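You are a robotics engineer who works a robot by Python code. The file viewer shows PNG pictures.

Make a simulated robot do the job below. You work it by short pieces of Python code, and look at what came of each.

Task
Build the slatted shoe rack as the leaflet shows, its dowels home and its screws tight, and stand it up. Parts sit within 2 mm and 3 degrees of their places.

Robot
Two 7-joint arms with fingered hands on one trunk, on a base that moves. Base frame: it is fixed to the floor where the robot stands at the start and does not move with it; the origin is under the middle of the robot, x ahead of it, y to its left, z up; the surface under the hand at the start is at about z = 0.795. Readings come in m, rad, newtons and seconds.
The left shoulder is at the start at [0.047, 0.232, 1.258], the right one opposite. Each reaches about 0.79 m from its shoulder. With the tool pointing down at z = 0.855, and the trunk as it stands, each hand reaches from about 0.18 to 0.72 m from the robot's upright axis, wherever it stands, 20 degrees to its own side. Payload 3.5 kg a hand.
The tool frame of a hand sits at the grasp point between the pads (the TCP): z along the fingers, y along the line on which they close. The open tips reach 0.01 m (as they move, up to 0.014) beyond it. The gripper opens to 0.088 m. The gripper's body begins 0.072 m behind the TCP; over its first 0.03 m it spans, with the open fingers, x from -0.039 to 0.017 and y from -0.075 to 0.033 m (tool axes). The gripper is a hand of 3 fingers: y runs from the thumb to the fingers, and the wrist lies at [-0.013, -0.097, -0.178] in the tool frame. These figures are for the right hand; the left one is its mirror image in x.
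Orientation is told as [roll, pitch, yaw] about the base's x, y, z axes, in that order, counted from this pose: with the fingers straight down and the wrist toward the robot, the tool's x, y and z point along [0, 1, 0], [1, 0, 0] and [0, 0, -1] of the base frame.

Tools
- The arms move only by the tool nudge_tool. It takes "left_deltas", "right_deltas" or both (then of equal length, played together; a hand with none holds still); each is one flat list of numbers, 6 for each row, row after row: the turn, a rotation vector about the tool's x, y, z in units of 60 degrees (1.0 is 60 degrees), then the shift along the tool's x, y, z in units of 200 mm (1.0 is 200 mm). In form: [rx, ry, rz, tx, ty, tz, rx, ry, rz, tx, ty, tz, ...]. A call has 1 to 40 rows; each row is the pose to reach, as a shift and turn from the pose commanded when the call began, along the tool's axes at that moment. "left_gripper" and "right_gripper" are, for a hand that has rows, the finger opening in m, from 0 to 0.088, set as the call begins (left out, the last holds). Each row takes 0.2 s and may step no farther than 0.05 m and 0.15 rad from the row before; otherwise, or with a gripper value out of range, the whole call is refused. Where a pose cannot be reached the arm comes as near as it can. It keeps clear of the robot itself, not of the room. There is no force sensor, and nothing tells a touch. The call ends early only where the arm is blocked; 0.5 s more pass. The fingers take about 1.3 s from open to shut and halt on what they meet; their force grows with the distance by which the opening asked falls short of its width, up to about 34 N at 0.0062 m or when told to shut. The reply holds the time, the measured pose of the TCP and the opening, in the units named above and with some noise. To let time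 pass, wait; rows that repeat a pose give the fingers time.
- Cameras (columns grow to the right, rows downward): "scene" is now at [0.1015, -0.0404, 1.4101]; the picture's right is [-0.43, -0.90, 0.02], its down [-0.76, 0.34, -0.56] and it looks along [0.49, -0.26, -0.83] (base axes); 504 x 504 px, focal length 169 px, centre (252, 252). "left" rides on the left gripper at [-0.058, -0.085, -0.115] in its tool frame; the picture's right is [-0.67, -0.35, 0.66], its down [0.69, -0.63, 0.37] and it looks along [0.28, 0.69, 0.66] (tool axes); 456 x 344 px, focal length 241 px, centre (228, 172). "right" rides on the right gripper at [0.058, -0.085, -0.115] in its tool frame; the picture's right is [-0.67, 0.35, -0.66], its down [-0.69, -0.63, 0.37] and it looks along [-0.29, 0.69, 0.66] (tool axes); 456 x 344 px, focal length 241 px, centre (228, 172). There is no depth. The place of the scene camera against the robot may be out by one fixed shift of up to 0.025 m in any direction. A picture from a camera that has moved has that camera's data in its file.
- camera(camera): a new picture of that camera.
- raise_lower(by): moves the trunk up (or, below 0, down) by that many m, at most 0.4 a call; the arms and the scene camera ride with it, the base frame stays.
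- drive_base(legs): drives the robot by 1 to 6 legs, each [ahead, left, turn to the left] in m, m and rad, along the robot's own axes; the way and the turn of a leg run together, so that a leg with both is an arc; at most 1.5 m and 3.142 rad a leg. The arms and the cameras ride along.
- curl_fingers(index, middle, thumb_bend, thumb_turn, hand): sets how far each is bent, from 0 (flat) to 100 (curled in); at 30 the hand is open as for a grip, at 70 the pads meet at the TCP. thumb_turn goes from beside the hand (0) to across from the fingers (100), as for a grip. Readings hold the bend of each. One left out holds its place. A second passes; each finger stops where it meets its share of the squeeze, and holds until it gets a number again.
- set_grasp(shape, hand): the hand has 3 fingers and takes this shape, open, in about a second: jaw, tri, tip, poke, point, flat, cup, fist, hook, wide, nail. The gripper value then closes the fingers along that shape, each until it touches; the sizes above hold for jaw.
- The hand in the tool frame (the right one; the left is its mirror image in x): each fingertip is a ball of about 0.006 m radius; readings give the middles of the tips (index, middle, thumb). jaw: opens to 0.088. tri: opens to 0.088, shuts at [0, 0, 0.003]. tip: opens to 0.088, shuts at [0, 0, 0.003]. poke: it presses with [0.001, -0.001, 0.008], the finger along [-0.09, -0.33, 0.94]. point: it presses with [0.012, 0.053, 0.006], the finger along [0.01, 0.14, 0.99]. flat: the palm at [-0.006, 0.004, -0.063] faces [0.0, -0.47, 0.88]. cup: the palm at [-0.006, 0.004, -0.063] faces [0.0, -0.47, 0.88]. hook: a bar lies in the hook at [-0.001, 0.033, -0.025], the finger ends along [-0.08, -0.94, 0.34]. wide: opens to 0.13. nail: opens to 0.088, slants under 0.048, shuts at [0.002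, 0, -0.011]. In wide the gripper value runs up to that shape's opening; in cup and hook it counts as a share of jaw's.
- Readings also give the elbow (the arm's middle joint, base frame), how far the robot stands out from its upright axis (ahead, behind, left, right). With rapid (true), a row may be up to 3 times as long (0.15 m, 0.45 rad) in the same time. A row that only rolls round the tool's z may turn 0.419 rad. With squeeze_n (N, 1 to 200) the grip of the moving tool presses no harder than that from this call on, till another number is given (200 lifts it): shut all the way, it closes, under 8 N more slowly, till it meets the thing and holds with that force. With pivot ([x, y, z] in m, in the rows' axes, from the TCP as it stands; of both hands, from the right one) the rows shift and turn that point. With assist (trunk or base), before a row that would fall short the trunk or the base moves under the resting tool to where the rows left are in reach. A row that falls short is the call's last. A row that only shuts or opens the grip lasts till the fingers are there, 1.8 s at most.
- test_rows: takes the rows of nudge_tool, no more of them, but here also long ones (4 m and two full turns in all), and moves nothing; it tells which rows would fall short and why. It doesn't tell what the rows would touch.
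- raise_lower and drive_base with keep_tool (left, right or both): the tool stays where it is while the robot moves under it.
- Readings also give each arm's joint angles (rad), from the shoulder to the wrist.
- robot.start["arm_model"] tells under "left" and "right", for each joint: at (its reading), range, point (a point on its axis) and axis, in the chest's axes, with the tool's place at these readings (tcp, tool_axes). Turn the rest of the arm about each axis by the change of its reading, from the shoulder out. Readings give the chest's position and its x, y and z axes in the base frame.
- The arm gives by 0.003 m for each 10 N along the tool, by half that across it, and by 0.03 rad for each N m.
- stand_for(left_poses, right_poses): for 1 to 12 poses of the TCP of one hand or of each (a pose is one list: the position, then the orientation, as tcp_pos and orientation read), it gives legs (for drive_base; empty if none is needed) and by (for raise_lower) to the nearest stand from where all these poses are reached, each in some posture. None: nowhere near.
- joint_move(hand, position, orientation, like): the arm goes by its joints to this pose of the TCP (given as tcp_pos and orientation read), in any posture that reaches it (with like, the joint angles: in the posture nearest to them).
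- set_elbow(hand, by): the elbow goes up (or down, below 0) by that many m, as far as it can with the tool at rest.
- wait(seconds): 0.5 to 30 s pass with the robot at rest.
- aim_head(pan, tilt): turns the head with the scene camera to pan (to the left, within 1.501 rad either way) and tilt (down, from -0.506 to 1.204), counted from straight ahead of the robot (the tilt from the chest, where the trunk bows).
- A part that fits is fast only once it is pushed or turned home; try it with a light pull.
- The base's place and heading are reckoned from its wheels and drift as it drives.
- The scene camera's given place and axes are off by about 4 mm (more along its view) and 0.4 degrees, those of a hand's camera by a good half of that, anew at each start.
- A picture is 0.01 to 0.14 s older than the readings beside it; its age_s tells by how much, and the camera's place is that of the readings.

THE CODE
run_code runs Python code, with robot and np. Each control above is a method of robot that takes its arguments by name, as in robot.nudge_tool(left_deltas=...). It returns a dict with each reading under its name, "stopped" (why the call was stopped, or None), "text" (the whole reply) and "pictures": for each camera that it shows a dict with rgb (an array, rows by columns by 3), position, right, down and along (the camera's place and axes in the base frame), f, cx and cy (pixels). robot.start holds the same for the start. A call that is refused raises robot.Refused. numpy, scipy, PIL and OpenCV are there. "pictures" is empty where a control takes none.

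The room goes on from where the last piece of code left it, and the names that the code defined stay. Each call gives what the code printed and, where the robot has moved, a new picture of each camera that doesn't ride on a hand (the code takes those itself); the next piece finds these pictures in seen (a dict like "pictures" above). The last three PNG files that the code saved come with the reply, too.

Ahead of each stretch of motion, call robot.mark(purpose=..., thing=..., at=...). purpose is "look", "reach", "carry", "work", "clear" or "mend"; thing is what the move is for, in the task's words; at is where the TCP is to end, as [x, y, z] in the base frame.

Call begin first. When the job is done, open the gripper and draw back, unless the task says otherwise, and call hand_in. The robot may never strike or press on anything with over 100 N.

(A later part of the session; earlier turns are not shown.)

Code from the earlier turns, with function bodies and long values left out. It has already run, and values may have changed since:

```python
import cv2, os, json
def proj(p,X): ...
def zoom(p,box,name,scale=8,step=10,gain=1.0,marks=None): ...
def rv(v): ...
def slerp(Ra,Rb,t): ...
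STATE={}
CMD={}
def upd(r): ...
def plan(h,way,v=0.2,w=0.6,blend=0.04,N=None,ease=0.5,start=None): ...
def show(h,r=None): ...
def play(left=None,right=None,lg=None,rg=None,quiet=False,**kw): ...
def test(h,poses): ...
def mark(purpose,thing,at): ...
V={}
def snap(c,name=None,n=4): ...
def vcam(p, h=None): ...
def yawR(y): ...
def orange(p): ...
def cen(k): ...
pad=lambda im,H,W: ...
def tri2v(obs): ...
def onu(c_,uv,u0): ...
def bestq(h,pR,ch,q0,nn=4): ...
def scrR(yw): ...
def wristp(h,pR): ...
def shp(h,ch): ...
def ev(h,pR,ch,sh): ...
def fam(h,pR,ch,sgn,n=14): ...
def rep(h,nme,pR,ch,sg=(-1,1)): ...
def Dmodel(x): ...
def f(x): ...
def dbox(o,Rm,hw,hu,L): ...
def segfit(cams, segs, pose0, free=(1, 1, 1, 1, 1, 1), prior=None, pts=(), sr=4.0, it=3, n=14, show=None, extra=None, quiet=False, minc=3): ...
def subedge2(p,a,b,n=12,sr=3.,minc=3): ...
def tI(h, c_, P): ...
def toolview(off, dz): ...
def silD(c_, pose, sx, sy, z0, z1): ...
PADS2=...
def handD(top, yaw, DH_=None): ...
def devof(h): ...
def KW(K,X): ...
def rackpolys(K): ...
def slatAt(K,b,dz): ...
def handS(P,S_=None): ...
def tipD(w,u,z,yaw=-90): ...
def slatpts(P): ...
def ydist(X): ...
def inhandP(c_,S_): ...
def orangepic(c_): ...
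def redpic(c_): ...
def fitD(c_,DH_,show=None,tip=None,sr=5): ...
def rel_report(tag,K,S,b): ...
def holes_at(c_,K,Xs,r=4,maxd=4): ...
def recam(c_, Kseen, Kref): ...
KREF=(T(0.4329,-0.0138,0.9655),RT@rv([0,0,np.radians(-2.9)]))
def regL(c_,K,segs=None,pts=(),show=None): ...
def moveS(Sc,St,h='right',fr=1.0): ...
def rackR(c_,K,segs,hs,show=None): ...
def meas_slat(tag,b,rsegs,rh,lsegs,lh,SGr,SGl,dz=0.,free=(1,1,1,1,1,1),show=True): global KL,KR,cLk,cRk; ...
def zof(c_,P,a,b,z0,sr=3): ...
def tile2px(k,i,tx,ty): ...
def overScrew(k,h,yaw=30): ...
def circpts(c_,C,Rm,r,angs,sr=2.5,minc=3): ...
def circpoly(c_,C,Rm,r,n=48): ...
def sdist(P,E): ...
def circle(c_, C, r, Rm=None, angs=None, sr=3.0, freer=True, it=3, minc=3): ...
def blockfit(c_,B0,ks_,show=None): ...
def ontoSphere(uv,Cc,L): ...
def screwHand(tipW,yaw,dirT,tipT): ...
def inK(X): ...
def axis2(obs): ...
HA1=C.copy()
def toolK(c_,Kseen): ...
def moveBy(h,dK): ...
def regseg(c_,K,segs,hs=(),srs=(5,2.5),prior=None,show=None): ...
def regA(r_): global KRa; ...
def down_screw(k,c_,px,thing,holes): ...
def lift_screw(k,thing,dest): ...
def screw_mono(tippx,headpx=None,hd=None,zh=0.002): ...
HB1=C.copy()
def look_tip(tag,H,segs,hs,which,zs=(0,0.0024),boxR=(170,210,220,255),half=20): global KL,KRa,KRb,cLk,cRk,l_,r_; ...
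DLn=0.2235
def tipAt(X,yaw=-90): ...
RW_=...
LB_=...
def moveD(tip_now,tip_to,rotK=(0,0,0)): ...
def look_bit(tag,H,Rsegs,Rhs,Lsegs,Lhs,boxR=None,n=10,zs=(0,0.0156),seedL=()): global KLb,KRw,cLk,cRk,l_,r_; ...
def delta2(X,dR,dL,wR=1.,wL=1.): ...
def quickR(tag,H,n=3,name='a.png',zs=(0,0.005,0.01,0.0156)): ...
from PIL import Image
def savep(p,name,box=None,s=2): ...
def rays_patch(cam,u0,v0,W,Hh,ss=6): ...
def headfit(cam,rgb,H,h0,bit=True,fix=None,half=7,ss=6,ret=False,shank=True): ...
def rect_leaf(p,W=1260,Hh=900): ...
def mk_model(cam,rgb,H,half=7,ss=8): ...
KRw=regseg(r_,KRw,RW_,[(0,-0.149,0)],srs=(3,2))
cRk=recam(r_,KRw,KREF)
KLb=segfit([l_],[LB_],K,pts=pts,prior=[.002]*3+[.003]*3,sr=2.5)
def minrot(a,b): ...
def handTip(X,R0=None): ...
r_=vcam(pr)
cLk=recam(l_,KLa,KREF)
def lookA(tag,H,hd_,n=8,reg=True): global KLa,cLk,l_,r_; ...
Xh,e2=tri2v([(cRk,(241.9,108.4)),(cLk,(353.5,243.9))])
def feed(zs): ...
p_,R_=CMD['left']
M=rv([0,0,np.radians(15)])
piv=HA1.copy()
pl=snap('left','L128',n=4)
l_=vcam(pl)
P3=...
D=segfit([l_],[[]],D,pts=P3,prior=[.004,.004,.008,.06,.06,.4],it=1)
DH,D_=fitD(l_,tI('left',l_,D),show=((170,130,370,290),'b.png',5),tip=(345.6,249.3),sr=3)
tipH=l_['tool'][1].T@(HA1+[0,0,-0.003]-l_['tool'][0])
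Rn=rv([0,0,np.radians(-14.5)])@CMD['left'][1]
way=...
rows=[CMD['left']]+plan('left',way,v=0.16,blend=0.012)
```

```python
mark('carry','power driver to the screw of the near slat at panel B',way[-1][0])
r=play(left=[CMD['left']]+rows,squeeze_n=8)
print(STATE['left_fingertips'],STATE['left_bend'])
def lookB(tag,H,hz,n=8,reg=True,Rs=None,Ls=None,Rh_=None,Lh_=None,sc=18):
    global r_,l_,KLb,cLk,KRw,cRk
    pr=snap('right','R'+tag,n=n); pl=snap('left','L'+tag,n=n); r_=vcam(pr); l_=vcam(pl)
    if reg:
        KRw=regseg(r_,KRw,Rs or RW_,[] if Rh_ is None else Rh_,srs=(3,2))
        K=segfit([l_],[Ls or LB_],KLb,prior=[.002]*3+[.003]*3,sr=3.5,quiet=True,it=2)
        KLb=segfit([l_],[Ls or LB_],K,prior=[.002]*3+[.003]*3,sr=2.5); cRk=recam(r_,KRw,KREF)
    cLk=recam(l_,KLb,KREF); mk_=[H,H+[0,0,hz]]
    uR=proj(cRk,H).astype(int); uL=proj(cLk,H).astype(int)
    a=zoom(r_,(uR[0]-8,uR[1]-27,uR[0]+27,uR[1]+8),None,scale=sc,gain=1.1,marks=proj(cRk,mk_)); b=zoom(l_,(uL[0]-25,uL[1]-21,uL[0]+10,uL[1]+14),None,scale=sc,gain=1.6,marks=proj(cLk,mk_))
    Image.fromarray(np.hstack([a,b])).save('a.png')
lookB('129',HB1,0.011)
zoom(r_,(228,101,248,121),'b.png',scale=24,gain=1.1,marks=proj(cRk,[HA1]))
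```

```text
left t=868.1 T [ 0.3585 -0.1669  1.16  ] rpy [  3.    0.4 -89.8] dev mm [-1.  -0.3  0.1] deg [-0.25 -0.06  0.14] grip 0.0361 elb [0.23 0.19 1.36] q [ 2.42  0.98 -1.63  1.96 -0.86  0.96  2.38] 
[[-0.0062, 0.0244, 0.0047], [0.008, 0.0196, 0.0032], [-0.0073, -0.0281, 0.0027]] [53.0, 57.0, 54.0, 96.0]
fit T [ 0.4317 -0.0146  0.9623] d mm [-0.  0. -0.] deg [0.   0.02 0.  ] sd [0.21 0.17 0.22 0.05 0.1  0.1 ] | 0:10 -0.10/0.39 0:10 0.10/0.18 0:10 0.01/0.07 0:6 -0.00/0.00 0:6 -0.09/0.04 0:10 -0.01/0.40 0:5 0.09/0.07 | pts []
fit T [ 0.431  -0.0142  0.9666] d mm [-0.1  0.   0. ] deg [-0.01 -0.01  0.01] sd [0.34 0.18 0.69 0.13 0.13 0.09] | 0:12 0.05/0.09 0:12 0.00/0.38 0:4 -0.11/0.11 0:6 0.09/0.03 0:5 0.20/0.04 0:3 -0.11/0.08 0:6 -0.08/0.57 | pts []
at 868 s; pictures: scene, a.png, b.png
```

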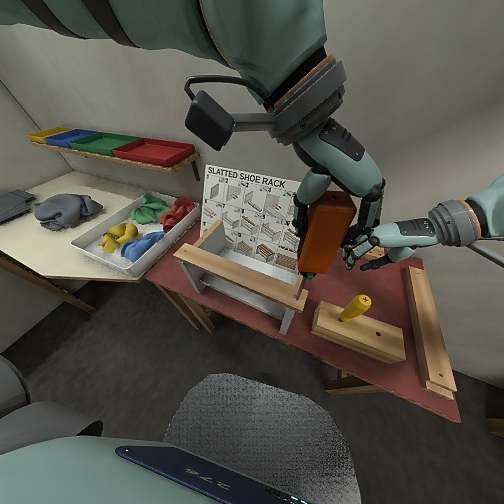

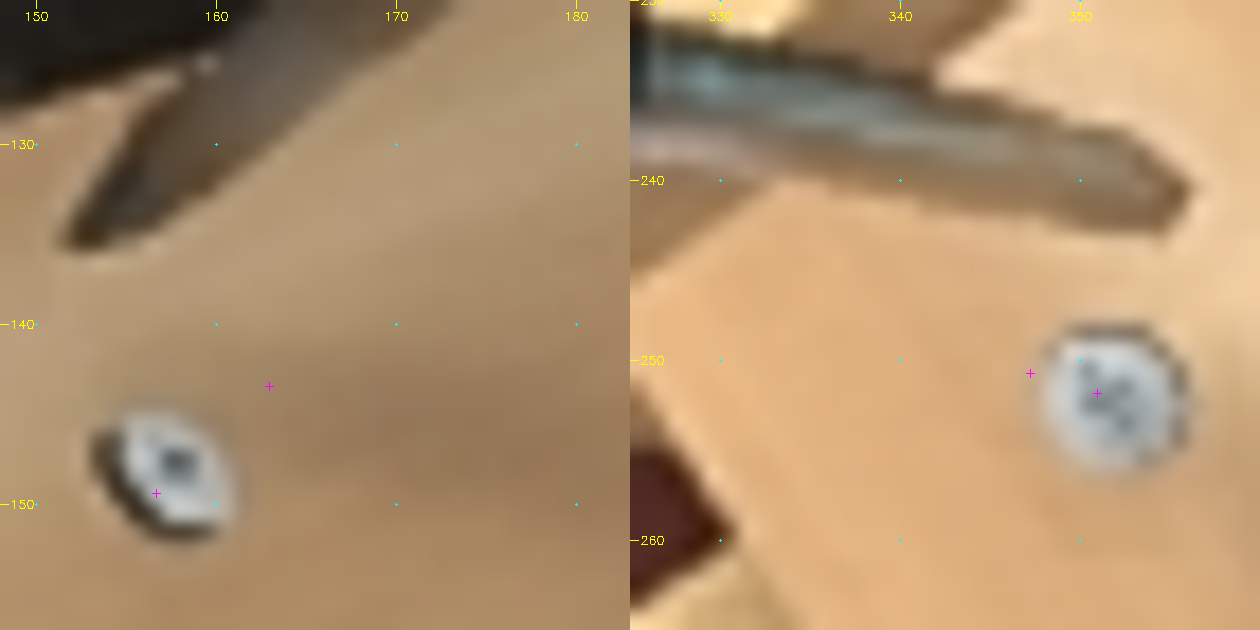

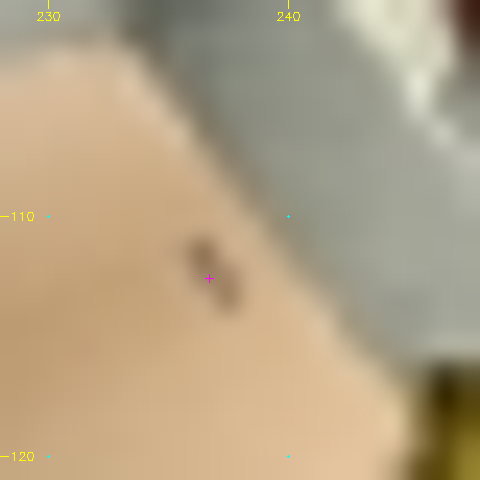

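```python
def refitD(tip_px,show=None):
    global DH,D_
    D=inhandP(l_,DH)
    D=segfit([l_],[[]],D,pts=[(0,[0,0,-DLn],tip_px,0.3)],prior=[.0005,.0005,.0005,.06,.06,.01],it=1,quiet=True)
    best=None
    for tw in (-8,0,8,16):
        D1=(D[0],D[1]@rv([0,0,np.radians(tw)]))
        c2=redpic(l_); sc=0
        for s_ in PADS2:
            for t in np.linspace(0.05,0.95,8):
                X=KW(D1,np.array(s_[0])*(1-t)+np.array(s_[1])*t); u=proj(l_,X); a,b=proj(l_,KW(D1,s_[0])),proj(l_,KW(D1,s_[1])); n=np.array([-(b-a)[1],(b-a)[0]]); n/=np.linalg.norm(n)
                g=lambda q:float(np.asarray(l_['rgb'])[int(q[1]),int(q[0]),0])
                sc+=abs(g(u+3.5*n)-g(u-3.5*n))
        if best is None or sc>best[0]: best=(sc,D1)
    DH,D_=fitD(l_,tI('left',l_,best[1]),show=show,tip=tip_px,sr=5)
refitD((355.7,240.5),show=((170,130,370,290),'b.png',5))
Xt,e1=tri2v([(cRk,(151.6,135.5)),(cLk,(355.7,240.5))]); Xh,e2=tri2v([(cRk,(157.8,147.8)),(cLk,(351.8,252.2))])
print('tip',inK(Xt).round(4),e1,'head',inK(Xh).round(4),e2)
tipH=l_['tool'][1].T@(Xt-l_['tool'][0]); print(tipH)
```

```text
fit T [ 0.3607 -0.163   1.2094] d mm [ 0.1 -0.2 -0.2] deg [ 0.04  0.03 -0.07] sd [0.25 0.46 0.59 0.13 0.12 0.22] | 0:4 -0.03/0.07 0:6 0.06/0.15 0:10 -0.01/0.09 1:10 0.00/0.59 | pts [[-0.2, 0.1]]
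top in tool [ 0.0048 -0.0042 -0.0492] axis in tool [-0.123  0.016  0.992] twist 14.7 axis T [0.071 0.01  0.997] tip T [ 0.3449 -0.1653  0.9865] px [355.5 240.6]
tip [-0.0803 -0.1536  0.023 ] [[-0.2, -0.1], [-0.1, 0.2]] head [-0.0681 -0.1484  0.0155] [[-0.1, -0.1], [-0.1, 0.1]]
[-0.02244043 -0.00280893  0.17057791]
at 868 s; pictures: b.png
```

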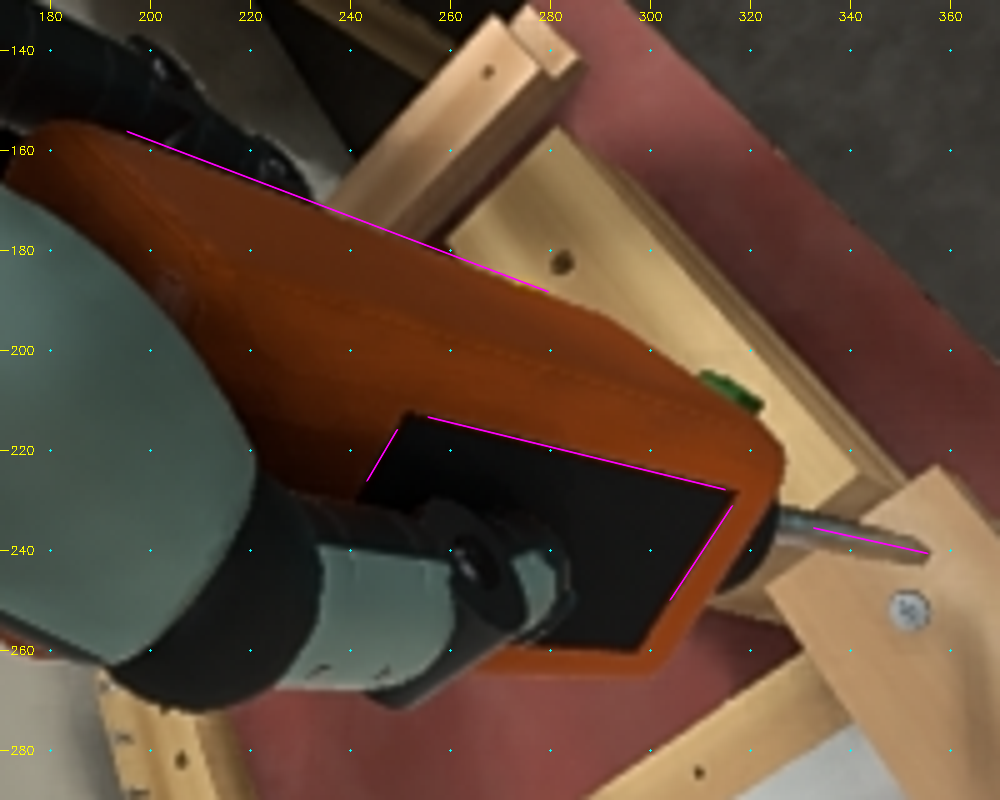

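```python
def toTip(Xt,Xto,frac=1.0):
    ax=D_[1][:,2]; M=minrot(ax,ax*(1-frac)+np.array([0,0,frac])); p_,R_=CMD['left']; return (Xto+M@(p_-Xt),M@R_)
tg=toTip(Xt,Xh+[0,0,0.0035])
mark('reach','screw of the near slat at panel B',tg[0])
r=play(left=plan('left',[tg],N=4))
print(STATE['left_fingertips'],STATE['left_bend'])
lookB('130',HB1,0.005)
```

```text
left t=869.3 T [ 0.3591 -0.163   1.1562] rpy [  7.    1.3 -89.8] dev mm [-0.7  0.7 -0.3] deg [ 0.03 -0.07  0.07] grip 0.0361 elb [0.23 0.19 1.37] q [ 2.45  0.99 -1.65  2.01 -0.91  0.9   2.42] 
[[-0.0062, 0.0244, 0.0047], [0.008, 0.0196, 0.0032], [-0.0073, -0.0281, 0.0027]] [53.0, 57.0, 54.0, 96.0]
fit T [ 0.4319 -0.0148  0.9622] d mm [ 0.  -0.1  0. ] deg [-0.   -0.02 -0.03] sd [0.21 0.17 0.22 0.05 0.1  0.11] | 0:10 0.10/0.40 0:10 0.00/0.26 0:10 0.03/0.07 0:6 -0.00/0.00 0:6 -0.12/0.07 0:10 -0.03/0.36 0:5 0.02/0.05 | pts []
fit T [ 0.4323 -0.0137  0.9668] d mm [-0.   0.   0.2] deg [ 0.07 -0.02 -0.03] sd [0.41 0.19 0.72 0.13 0.14 0.09] | 0:12 0.09/0.08 0:12 -0.01/0.37 0:4 -0.01/0.04 0:6 0.01/0.04 0:5 -0.00/0.10 0:5 -0.20/0.05 0:6 0.00/0.61 | pts []
at 869 s; pictures: scene, a.png
```

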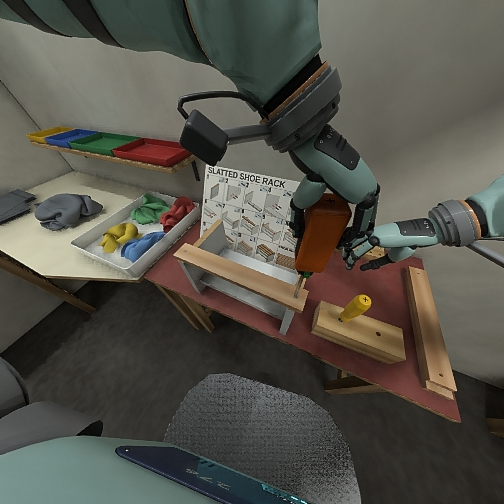

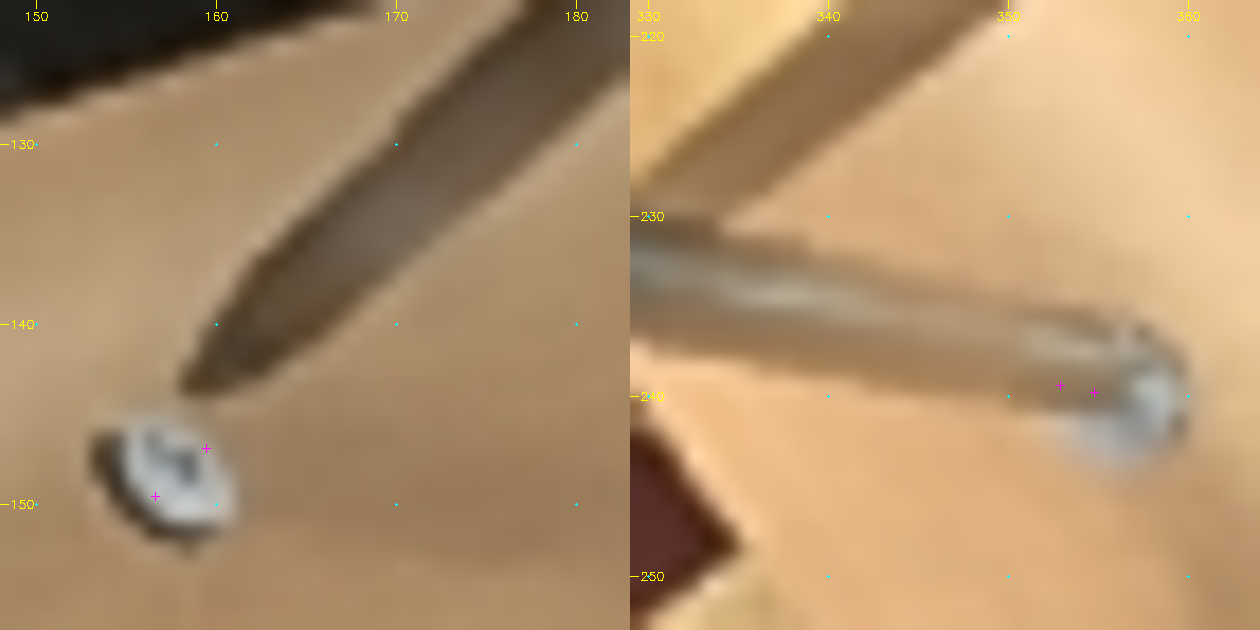

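```python
Xt,e1=tri2v([(cRk,(158.4,143.6)),(cLk,(356.6,239.0))]); Xh,e2=tri2v([(cRk,(157.8,147.9)),(cLk,(356.0,240.3))])
print('tip',inK(Xt).round(4),e1,'head',inK(Xh).round(4),e2)
d=inK(Xh)-inK(Xt); print(d)
r=play(left=plan('left',[moveBy('left',[d[0],d[1],d[2]+0.0015]),moveBy('left',[d[0],d[1],d[2]-0.0038])],N=5,blend=0.001))
print(STATE['left_fingertips'],STATE['left_bend'])
lookB('131',HB1,0.005)
```

```text
tip [-0.0708 -0.1477  0.0193] [[0.1, 0.1], [0.1, -0.1]] head [-0.0683 -0.1481  0.0154] [[-0.1, -0.1], [-0.1, 0.1]]
[ 0.00258455 -0.00032546 -0.00393794]
left t=870.6 T [ 0.3629 -0.1639  1.1511] rpy [  7.    1.1 -89.8] dev mm [0.5 0.4 2.3] deg [-0.08 -0.07  0.07] grip 0.0363 elb [0.23 0.19 1.37] q [ 2.44  0.99 -1.66  2.01 -0.92  0.88  2.43] 
[[-0.0062, 0.0244, 0.0047], [0.008, 0.0196, 0.0032], [-0.0073, -0.0281, 0.0027]] [53.0, 57.0, 54.0, 96.0]
fit T [ 0.4316 -0.0148  0.9624] d mm [-0. -0.  0.] deg [0.   0.01 0.01] sd [0.21 0.17 0.22 0.05 0.09 0.1 ] | 0:10 -0.05/0.40 0:10 0.10/0.26 0:10 -0.00/0.05 0:6 0.02/0.04 0:6 -0.10/0.00 0:10 -0.01/0.36 0:5 0.02/0.05 | pts []
fit T [ 0.4325 -0.014   0.968 ] d mm [ 0.1  0.  -0.1] deg [-0.05  0.04  0.01] sd [0.33 0.18 0.67 0.13 0.13 0.09] | 0:12 0.05/0.06 0:12 0.01/0.42 0:4 -0.03/0.04 0:6 0.05/0.11 0:5 0.18/0.06 0:5 -0.12/0.06 0:6 -0.01/0.47 | pts []
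at 871 s; pictures: scene, a.png
```

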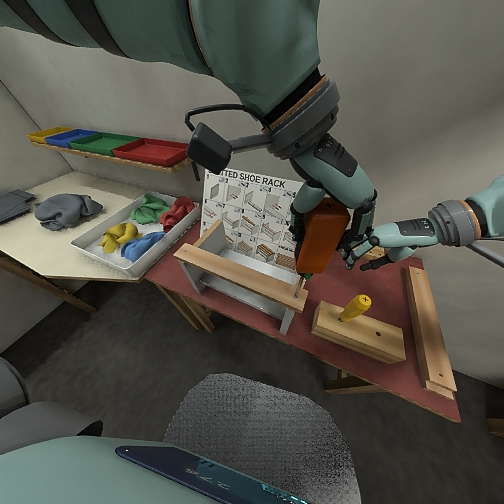

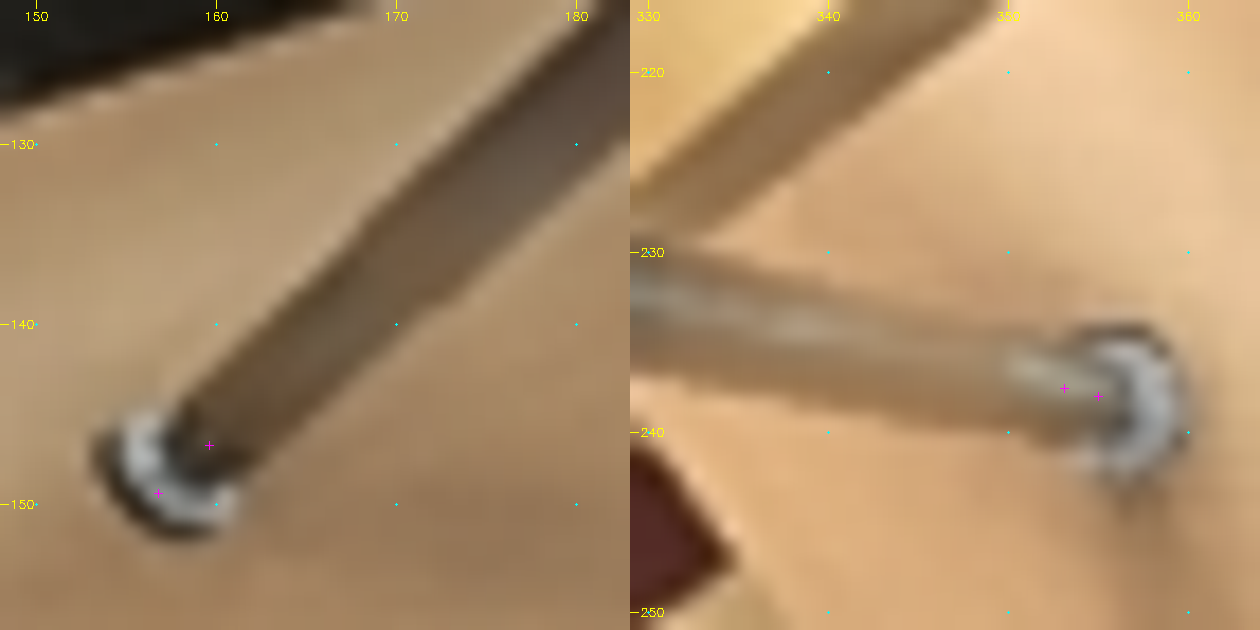

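```python
mark('work','screw of the near slat at panel B',moveBy('left',[0,0,-0.009])[0])
zs=[0,0.003,0.006,0.008,0.0085,0.009,0.0092,0.0094]
r=play(left=feed(zs),squeeze_n=22)
print(STATE['left_fingertips'],STATE['left_bend'])
ims=[]
def tileR(k,H=HB1,s=16):
    uR=proj(cRk,H).astype(int); im=zoom(V[k],(uR[0]-8,uR[1]-10,uR[0]+10,uR[1]+8),None,scale=s,gain=1.1,step=1000); cv2.putText(im,k,(5,15),0,0.5,(255,255,0),1); return im
snap('right','R132_0',n=1); ims=[tileR('R131'),tileR('R132_0')]
for i in (1,2):
    r=robot.wait(seconds=1.0); upd(r); show('left'); print(STATE['left_fingertips']); snap('right','R132_%d'%i,n=1); ims.append(tileR('R132_%d'%i))
Image.fromarray(np.hstack(ims)).save('a.png')
pl=snap('left','L132',n=1); savep(pl,'b.png',(156,130,400,300),4)
for k in ['R131','R132_0','R132_1','R132_2']: print(k,headfit(cRk,V[k]['rgb'],HB1,0.001,fix=dict(ex=0,ey=0,rh=3.95,rc=4.2)))
```

```text
left t=872.6 T [ 0.3622 -0.164   1.1463] rpy [  7.3   1.1 -89.1] dev mm [-0.2  0.3  6.9] deg [-0.08 -0.3   0.81] grip 0.0321 elb [0.23 0.19 1.37] q [ 2.44  0.98 -1.67  2.02 -0.93  0.86  2.45] 
[[-0.0051, 0.024, 0.004], [0.0082, 0.0169, 0.0017], [-0.0173, -0.0248, 0.0006]] [54.0, 62.0, 55.0, 90.0]
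left t=874.3 T [ 0.3614 -0.1644  1.1461] rpy [  7.2   1.1 -89.1] dev mm [-1.  -0.2  6.7] deg [-0.08 -0.18  0.81] grip 0.0322 elb [0.23 0.19 1.37] q [ 2.44  0.98 -1.67  2.02 -0.93  0.86  2.45] 
[[-0.0051, 0.024, 0.004], [0.0082, 0.0169, 0.0017], [-0.0173, -0.0248, 0.0006]]
left t=875.5 T [ 0.3615 -0.1645  1.146 ] rpy [  7.2   1.2 -89.2] dev mm [-0.9 -0.3  6.6] deg [-0.02 -0.24  0.64] grip 0.0321 elb [0.23 0.19 1.37] q [ 2.44  0.98 -1.67  2.02 -0.93  0.86  2.45] 
[[-0.0051, 0.024, 0.004], [0.0081, 0.0157, 0.0011], [-0.0179, -0.0254, 0.0009]]
R131 {'dx': 0.09, 'dy': 0.87, 'rc': 4.2, 'h': 1.48, 'rh': 3.95, 's': 0.32, 'ex': 0.0, 'ey': 0.0, 'rms': 8.6}
R132_0 {'dx': 0.68, 'dy': 0.32, 'rc': 4.2, 'h': 1.15, 'rh': 3.95, 's': 0.46, 'ex': 0.0, 'ey': 0.0, 'rms': 9.4}
R132_1 {'dx': 0.49, 'dy': -0.46, 'rc': 4.2, 'h': 1.5, 'rh': 3.95, 's': 0.47, 'ex': 0.0, 'ey': 0.0, 'rms': 8.6}
R132_2 {'dx': 0.45, 'dy': -0.46, 'rc': 4.2, 'h': 1.6, 'rh': 3.95, 's': 0.41, 'ex': 0.0, 'ey': 0.0, 'rms': 8.8}
at 875 s; pictures: scene, a.png, b.png
```

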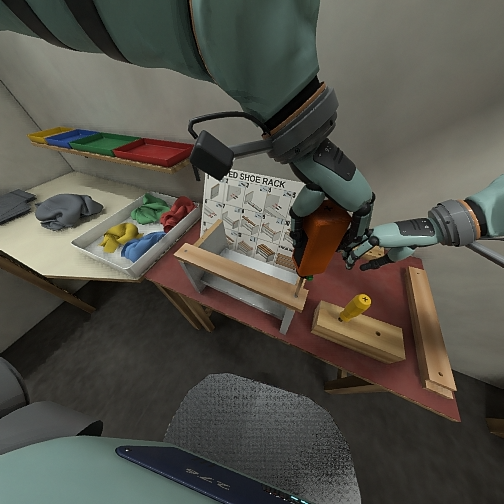

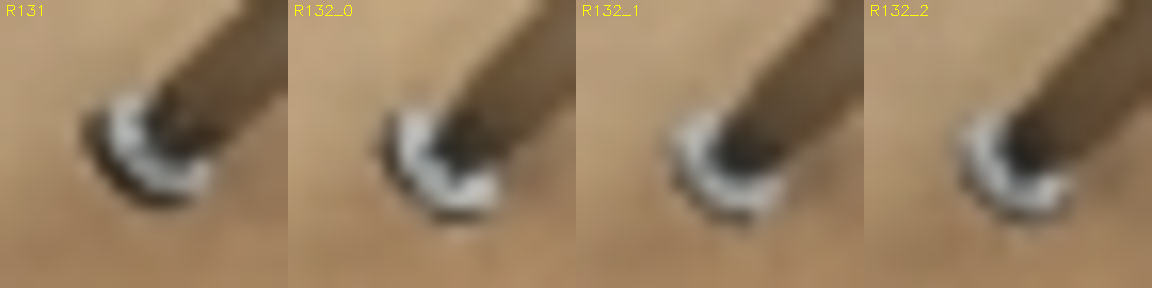

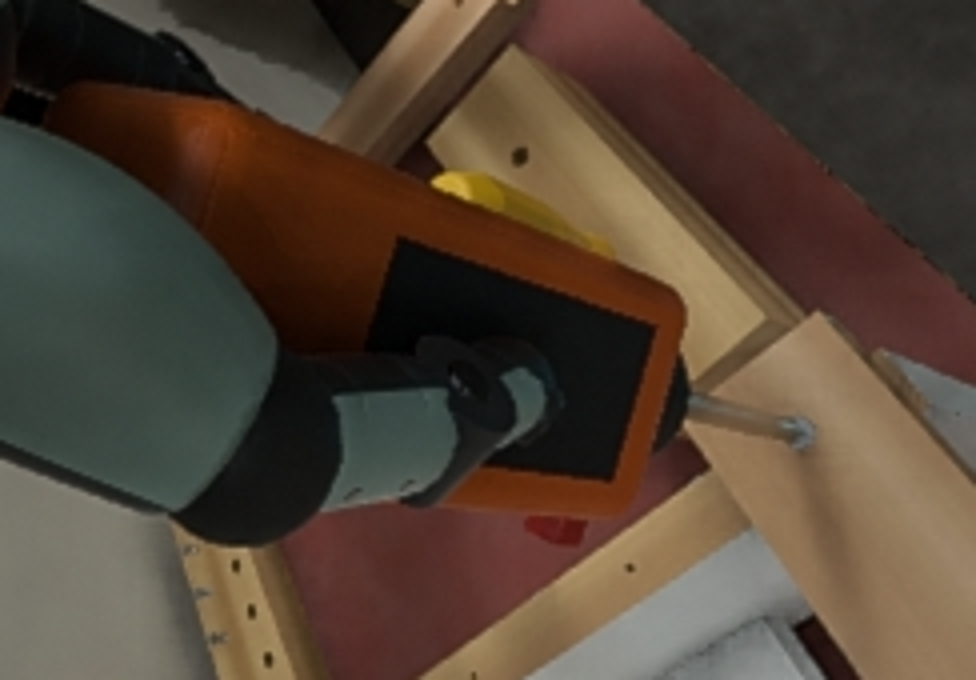

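```python
snap('right','R133',n=8)
r=play(left=plan('left',[moveBy('left',[0,0,0.0068])],N=2,ease=0.))
print(STATE['left_fingertips'],STATE['left_bend'])
p_,R_=CMD['left']; M=rv([0,0,np.radians(32)]); piv=HB1.copy()
# level the hand by 3 degrees about the pinch while it turns
Rl=slerp(R_,yawR(-90),0.45)
tg=(piv+M@(p_-piv)+[0,0,0.002],M@Rl)
rows=[CMD['left']]+plan('left',[tg],N=6); test('left',rows)
mark('mend','grip on the power driver',tg[0])
r=play(left=rows,squeeze_n=2)
print(STATE['left_fingertips'],STATE['left_bend'])
pl=snap('left','L134',n=4); l_=vcam(pl); savep(l_,'b.png',(156,130,400,300),4); snap('right','R134',n=8)
Image.fromarray(np.hstack([tileR('R131'),tileR('R133'),tileR('R134')])).save('a.png'); savep(V['R134'],'c.png')
```

```text
left t=876.0 T [ 0.3619 -0.164   1.1467] rpy [  7.1   1.2 -89.3] dev mm [-0.5  0.3  0.5] deg [-0.02 -0.12  0.53] grip 0.0314 elb [0.23 0.19 1.37] q [ 2.44  0.99 -1.66  2.02 -0.92  0.87  2.44] 
[[-0.0062, 0.0245, 0.0033], [0.0075, 0.0169, 0.0023], [-0.0165, -0.025, 0.001]] [53.0, 62.0, 55.0, 90.0]
every row is in reach
left fingertips at the last pose, as now bent (base frame): [[0.302, -0.285, 1.143], [0.313, -0.274, 1.146], [0.278, -0.24, 1.146]]
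left t=877.8 T [ 0.364  -0.1607  1.1485] rpy [  4.    0.7 -58.1] dev mm [-0.1  0.6  0.3] deg [ 0.07 -0.09 -0.17] grip 0.0367 elb [0.15 0.13 1.44] q [ 2.89  0.89 -2.12  2.12 -0.77  0.53  3.03] 
[[-0.0068, 0.0227, 0.0045], [0.0082, 0.022, 0.0034], [-0.0024, -0.0289, 0.0032]] [54.0, 56.0, 52.0, 99.0]
at 878 s; pictures: scene, b.png, a.png, c.png
```

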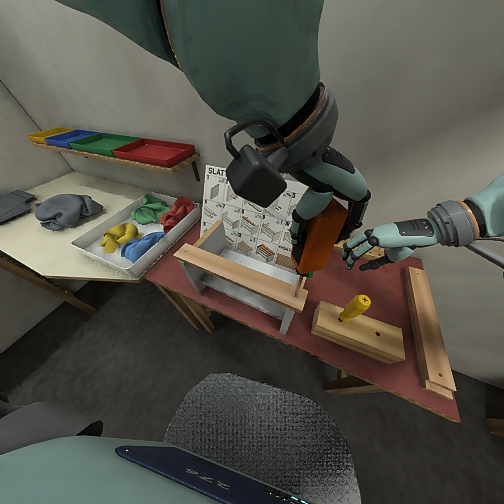

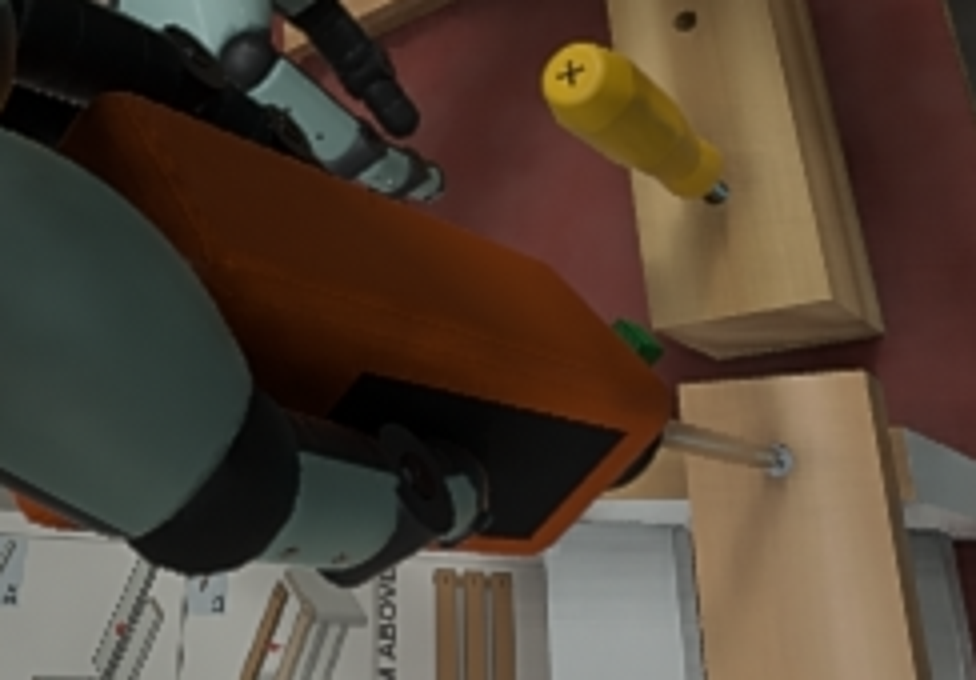

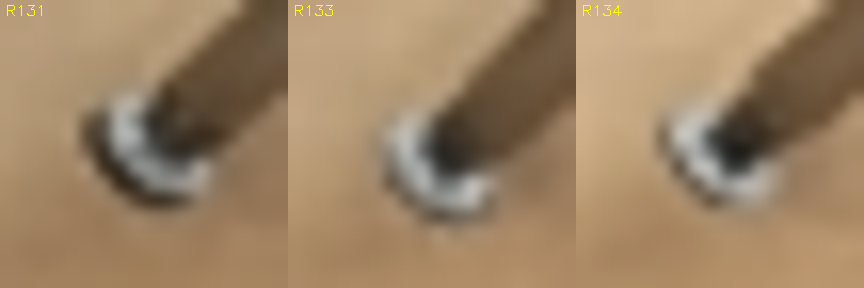

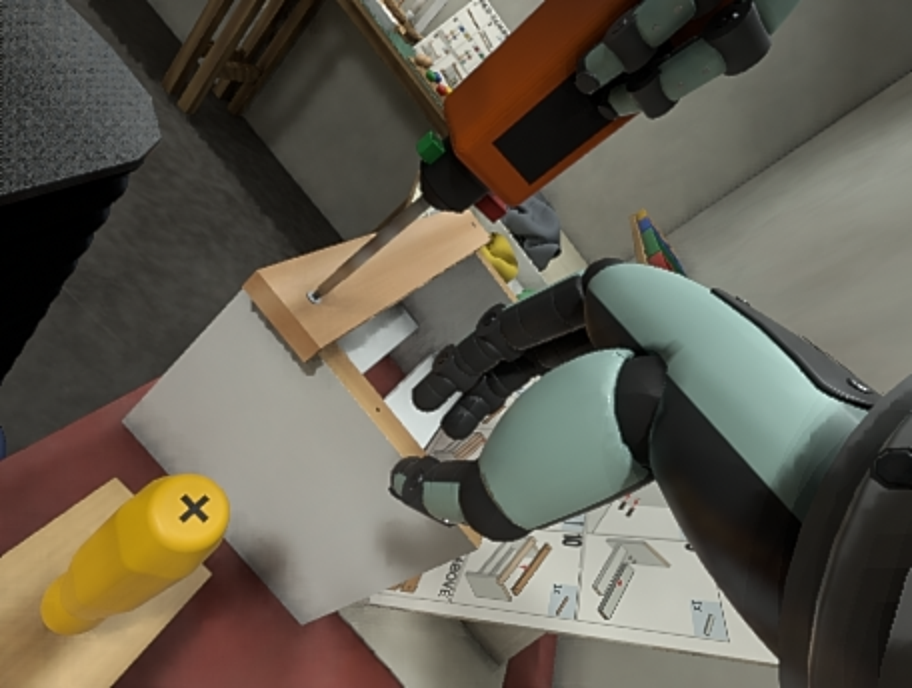

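```python
mark('work','screw of the near slat at panel B',moveBy('left',[0,0,-0.012])[0])
zs=[0,0.001,0.005,0.009,0.012,0.013,0.0135,0.0135]
r=play(left=feed(zs),squeeze_n=23)
print(STATE['left_fingertips'],STATE['left_bend'])
snap('right','R135_0',n=1); snap('left','L135_0',n=1); ims=[tileR('R134'),tileR('R135_0')]
for i in (1,2):
    r=robot.wait(seconds=0.8); upd(r); show('left'); print(STATE['left_fingertips']); snap('right','R135_%d'%i,n=3); snap('left','L135_%d'%i,n=3); ims.append(tileR('R135_%d'%i))
def tileL(k,c=(351,245),s=16):
    im=zoom(V[k],(c[0]-9,c[1]-9,c[0]+9,c[1]+9),None,scale=s,gain=1.5,step=1000); cv2.putText(im,k,(5,15),0,0.5,(255,255,0),1); return im
Image.fromarray(np.vstack([np.hstack(ims),np.hstack([tileL(k) for k in ('L134','L135_0','L135_1','L135_2')])])).save('a.png')
savep(V['L135_2'],'b.png',(156,130,400,300),4)
```

```text
left t=879.5 T [ 0.3639 -0.161   1.1449] rpy [  4.1   0.5 -57. ] dev mm [-0.2  0.3 10.2] deg [-0.03 -0.36  0.92] grip 0.0311 elb [0.15 0.13 1.44] q [ 2.92  0.86 -2.16  2.13 -0.72  0.49  3.04] 
[[-0.0037, 0.0232, 0.0026], [0.0075, 0.016, 0.0022], [-0.0166, -0.0249, 0.0008]] [55.0, 62.0, 55.0, 89.0]
left t=880.4 T [ 0.3636 -0.1612  1.1447] rpy [  4.1   0.3 -56.9] dev mm [-0.5  0.  10. ] deg [-0.13 -0.42  1.09] grip 0.0312 elb [0.15 0.12 1.44] q [ 2.92  0.86 -2.16  2.13 -0.72  0.48  3.04] 
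[[-0.0037, 0.0232, 0.0026], [0.0075, 0.016, 0.0022], [-0.0166, -0.0249, 0.0008]]
left t=881.3 T [ 0.3636 -0.1612  1.1445] rpy [  4.1   0.3 -57. ] dev mm [-0.5  0.   9.8] deg [-0.18 -0.45  0.98] grip 0.0314 elb [0.15 0.12 1.44] q [ 2.92  0.86 -2.16  2.13 -0.72  0.48  3.04] 
[[-0.0037, 0.0232, 0.0026], [0.0089, 0.0165, 0.002], [-0.0166, -0.0249, 0.0008]]
at 881 s; pictures: scene, a.png, b.png
```

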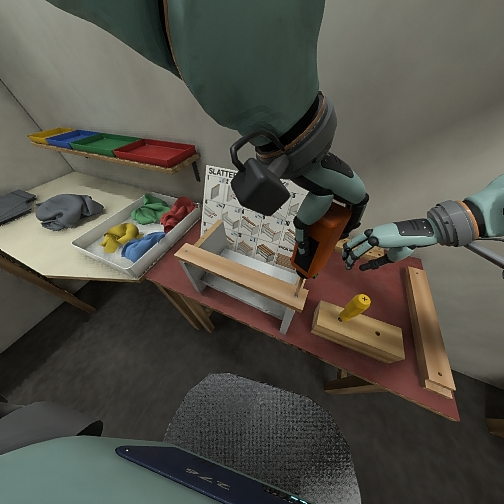

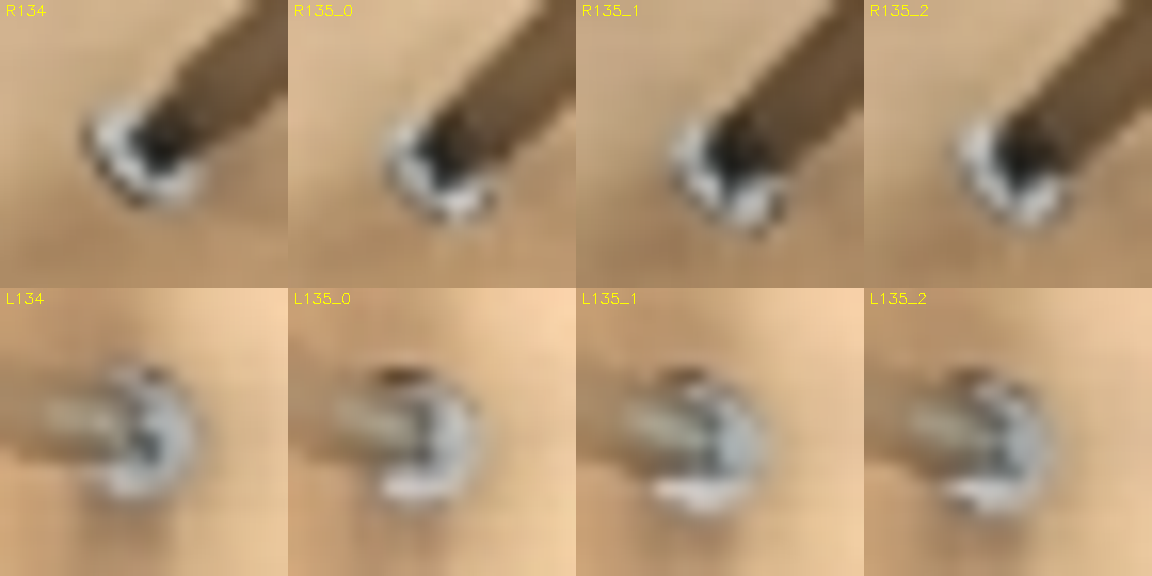

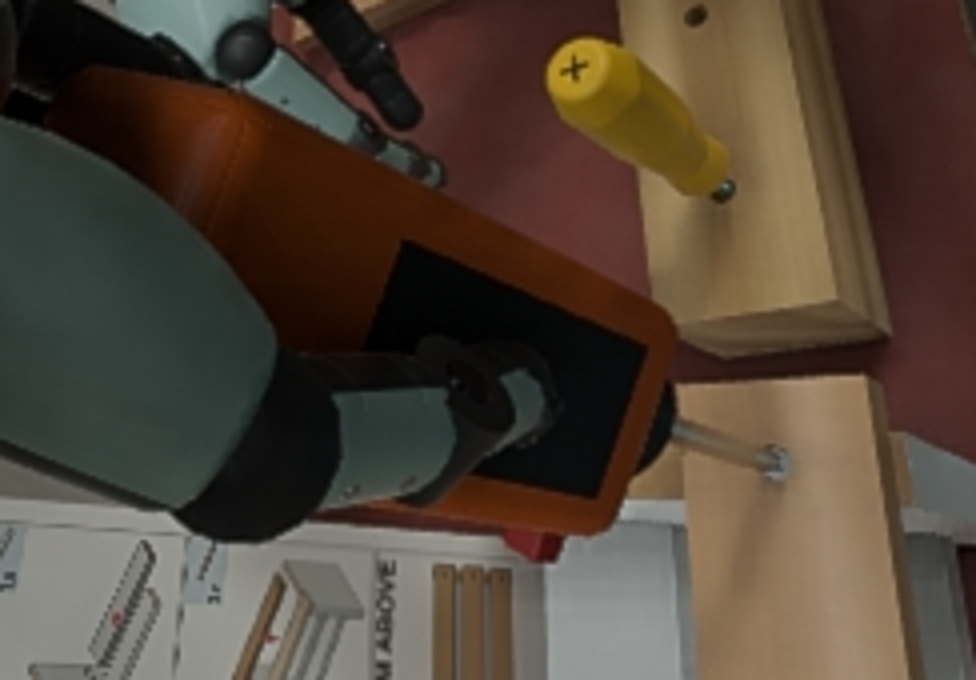

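```python
zs=[0.002,0.0035,0.0035,0.0035]
r=play(left=feed(zs))
print(STATE['left_fingertips'],STATE['left_bend'])
snap('right','R136_0',n=3); snap('left','L136_0',n=3)
r=robot.wait(seconds=0.8); upd(r); show('left'); print(STATE['left_fingertips']); snap('right','R136_1',n=6); snap('left','L136_1',n=6)
Image.fromarray(np.vstack([np.hstack([tileR(k,s=20) for k in ('R135_2','R136_0','R136_1')]),np.hstack([tileL(k,s=20) for k in ('L135_2','L136_0','L136_1')])])).save('a.png')
savep(V['L136_1'],'b.png',(156,130,400,300),4); savep(V['R136_1'],'c.png')
```

```text
left t=882.3 T [ 0.3634 -0.1618  1.1447] rpy [  4.    0.2 -56.7] dev mm [-0.7 -0.6 13.5] deg [-0.33 -0.42  1.26] grip 0.0318 elb [0.15 0.12 1.44] q [ 2.92  0.86 -2.17  2.13 -0.71  0.48  3.04] 
[[-0.0037, 0.0232, 0.0026], [0.0085, 0.0167, 0.002], [-0.018, -0.0248, 0.0011]] [54.0, 62.0, 55.0, 89.0]
left t=883.1 T [ 0.3634 -0.1619  1.1445] rpy [  4.    0.2 -56.7] dev mm [-0.7 -0.6 13.3] deg [-0.33 -0.42  1.26] grip 0.0319 elb [0.15 0.13 1.44] q [ 2.92  0.86 -2.16  2.13 -0.71  0.48  3.04] 
[[-0.0037, 0.0232, 0.0026], [0.0085, 0.0167, 0.002], [-0.018, -0.0248, 0.0011]]
at 883 s; pictures: scene, a.png, b.png, c.png
```

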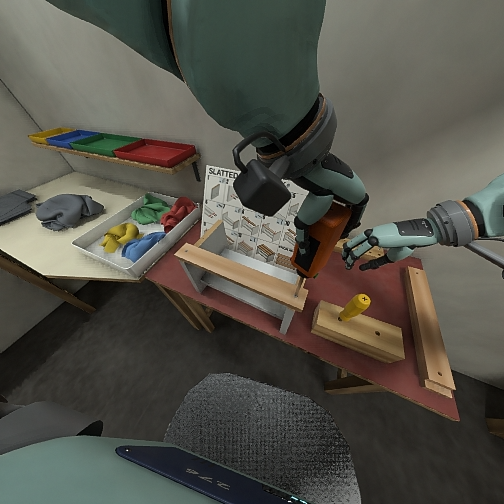

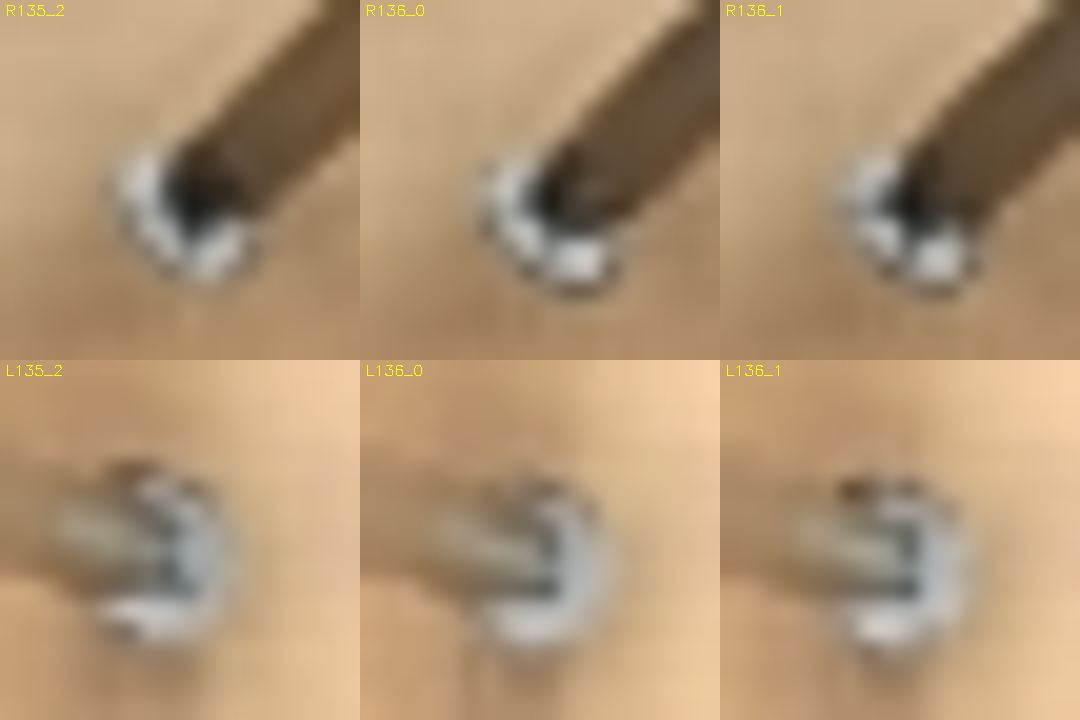

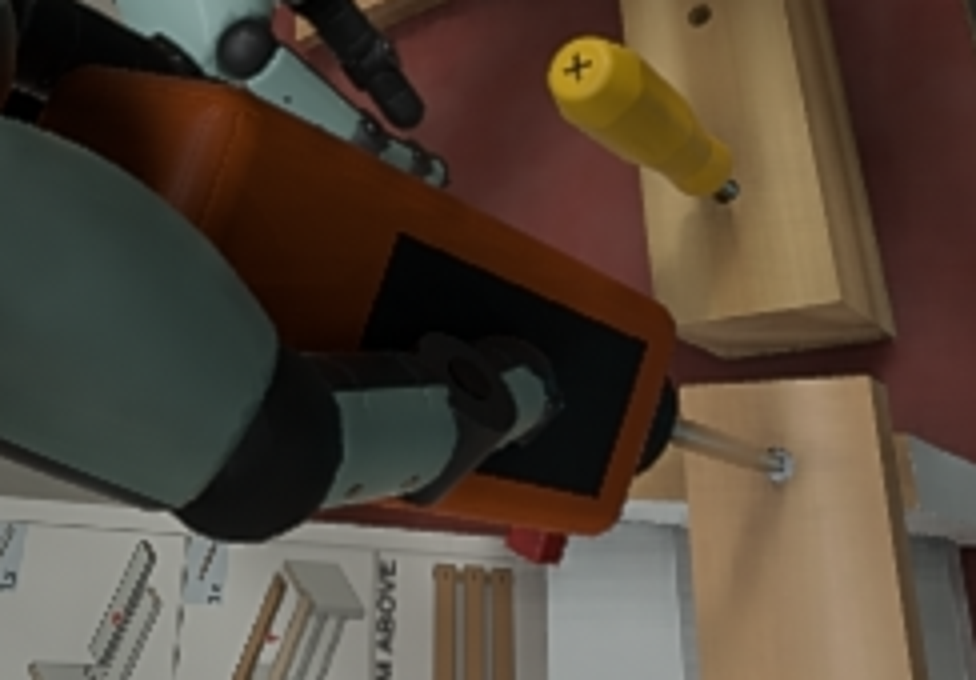

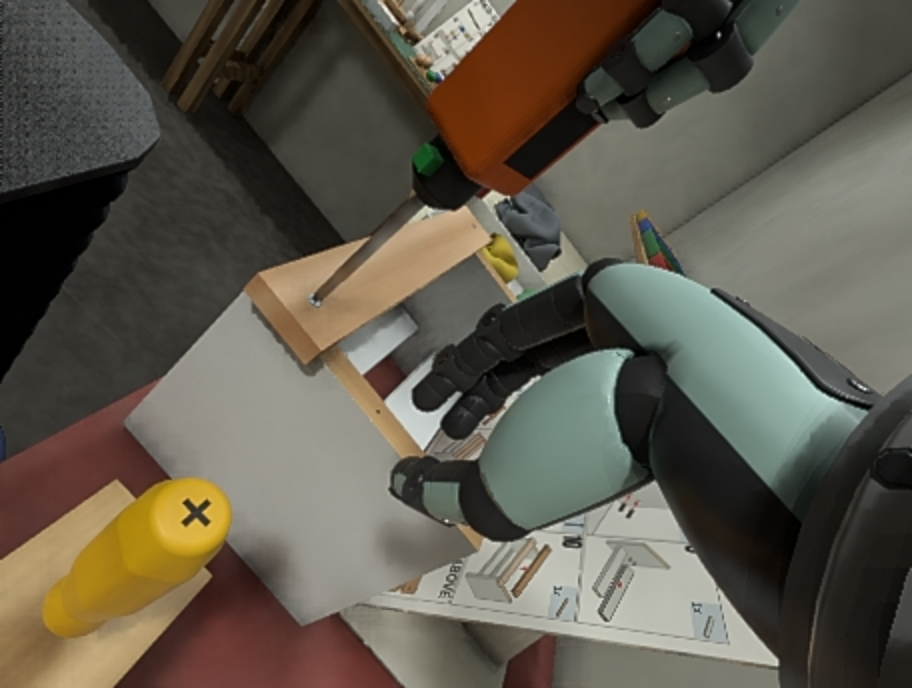

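```python
mark('clear','screw of the near slat at panel B',moveBy('left',[0,0,0.03])[0])
r=play(left=plan('left',[moveBy('left',[0,0,0.0135])],N=3,ease=0.))
print(STATE['left_fingertips'],STATE['left_bend'])
r=play(left=[CMD['left']]+plan('left',[moveBy('left',[0,0,0.02])],N=4),squeeze_n=7)
print(STATE['left_fingertips'],STATE['left_bend'])
pl=snap('left','L137',n=4); l_=vcam(pl); savep(l_,'b.png',(156,130,400,300),4); pr=snap('right','R137',n=10); r_=vcam(pr)
KRw=regseg(r_,KRw,RW_,[],srs=(3,2)); cRk=recam(r_,KRw,KREF); uR=proj(cRk,HB1).astype(int)
a=zoom(r_,(uR[0]-17,uR[1]-27,uR[0]+18,uR[1]+8),None,scale=18,gain=1.1,marks=proj(cRk,[HB1])); b=zoom(l_,(335,222,370,257),None,scale=18,gain=1.6)
Image.fromarray(np.hstack([a,b])).save('a.png')
```

```text
left t=884.0 T [ 0.3637 -0.16    1.1451] rpy [  3.8   0.5 -57.5] dev mm [-0.4  1.3  0.4] deg [-0.19 -0.12  0.46] grip 0.0312 elb [0.15 0.13 1.44] q [ 2.92  0.87 -2.15  2.13 -0.71  0.5   3.01] 
[[-0.0048, 0.024, 0.0032], [0.0075, 0.0176, 0.0018], [-0.016, -0.0254, 0.0018]] [54.0, 61.0, 55.0, 91.0]
left t=885.2 T [ 0.3634 -0.162   1.1637] rpy [  3.7   0.6 -57.9] dev mm [-0.7 -0.8 -1. ] deg [-0.15  0.04  0.06] grip 0.0346 elb [0.15 0.14 1.44] q [ 2.92  0.9  -2.12  2.09 -0.7   0.58  2.96] 
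[[-0.0063, 0.0235, 0.0049], [0.008, 0.0201, 0.0034], [-0.008, -0.0263, 0.0033]] [53.0, 57.0, 55.0, 95.0]
fit T [ 0.4339 -0.0153  0.9642] d mm [ 0.  0. -0.] deg [-0.    0.01 -0.01] sd [0.21 0.17 0.22 0.05 0.09 0.1 ] | 0:10 -0.01/0.43 0:10 0.10/0.21 0:10 0.00/0.07 0:6 0.01/0.04 0:6 -0.09/0.07 0:10 -0.02/0.37 0:5 0.10/0.05 | pts []
at 885 s; pictures: scene, b.png, a.png
```

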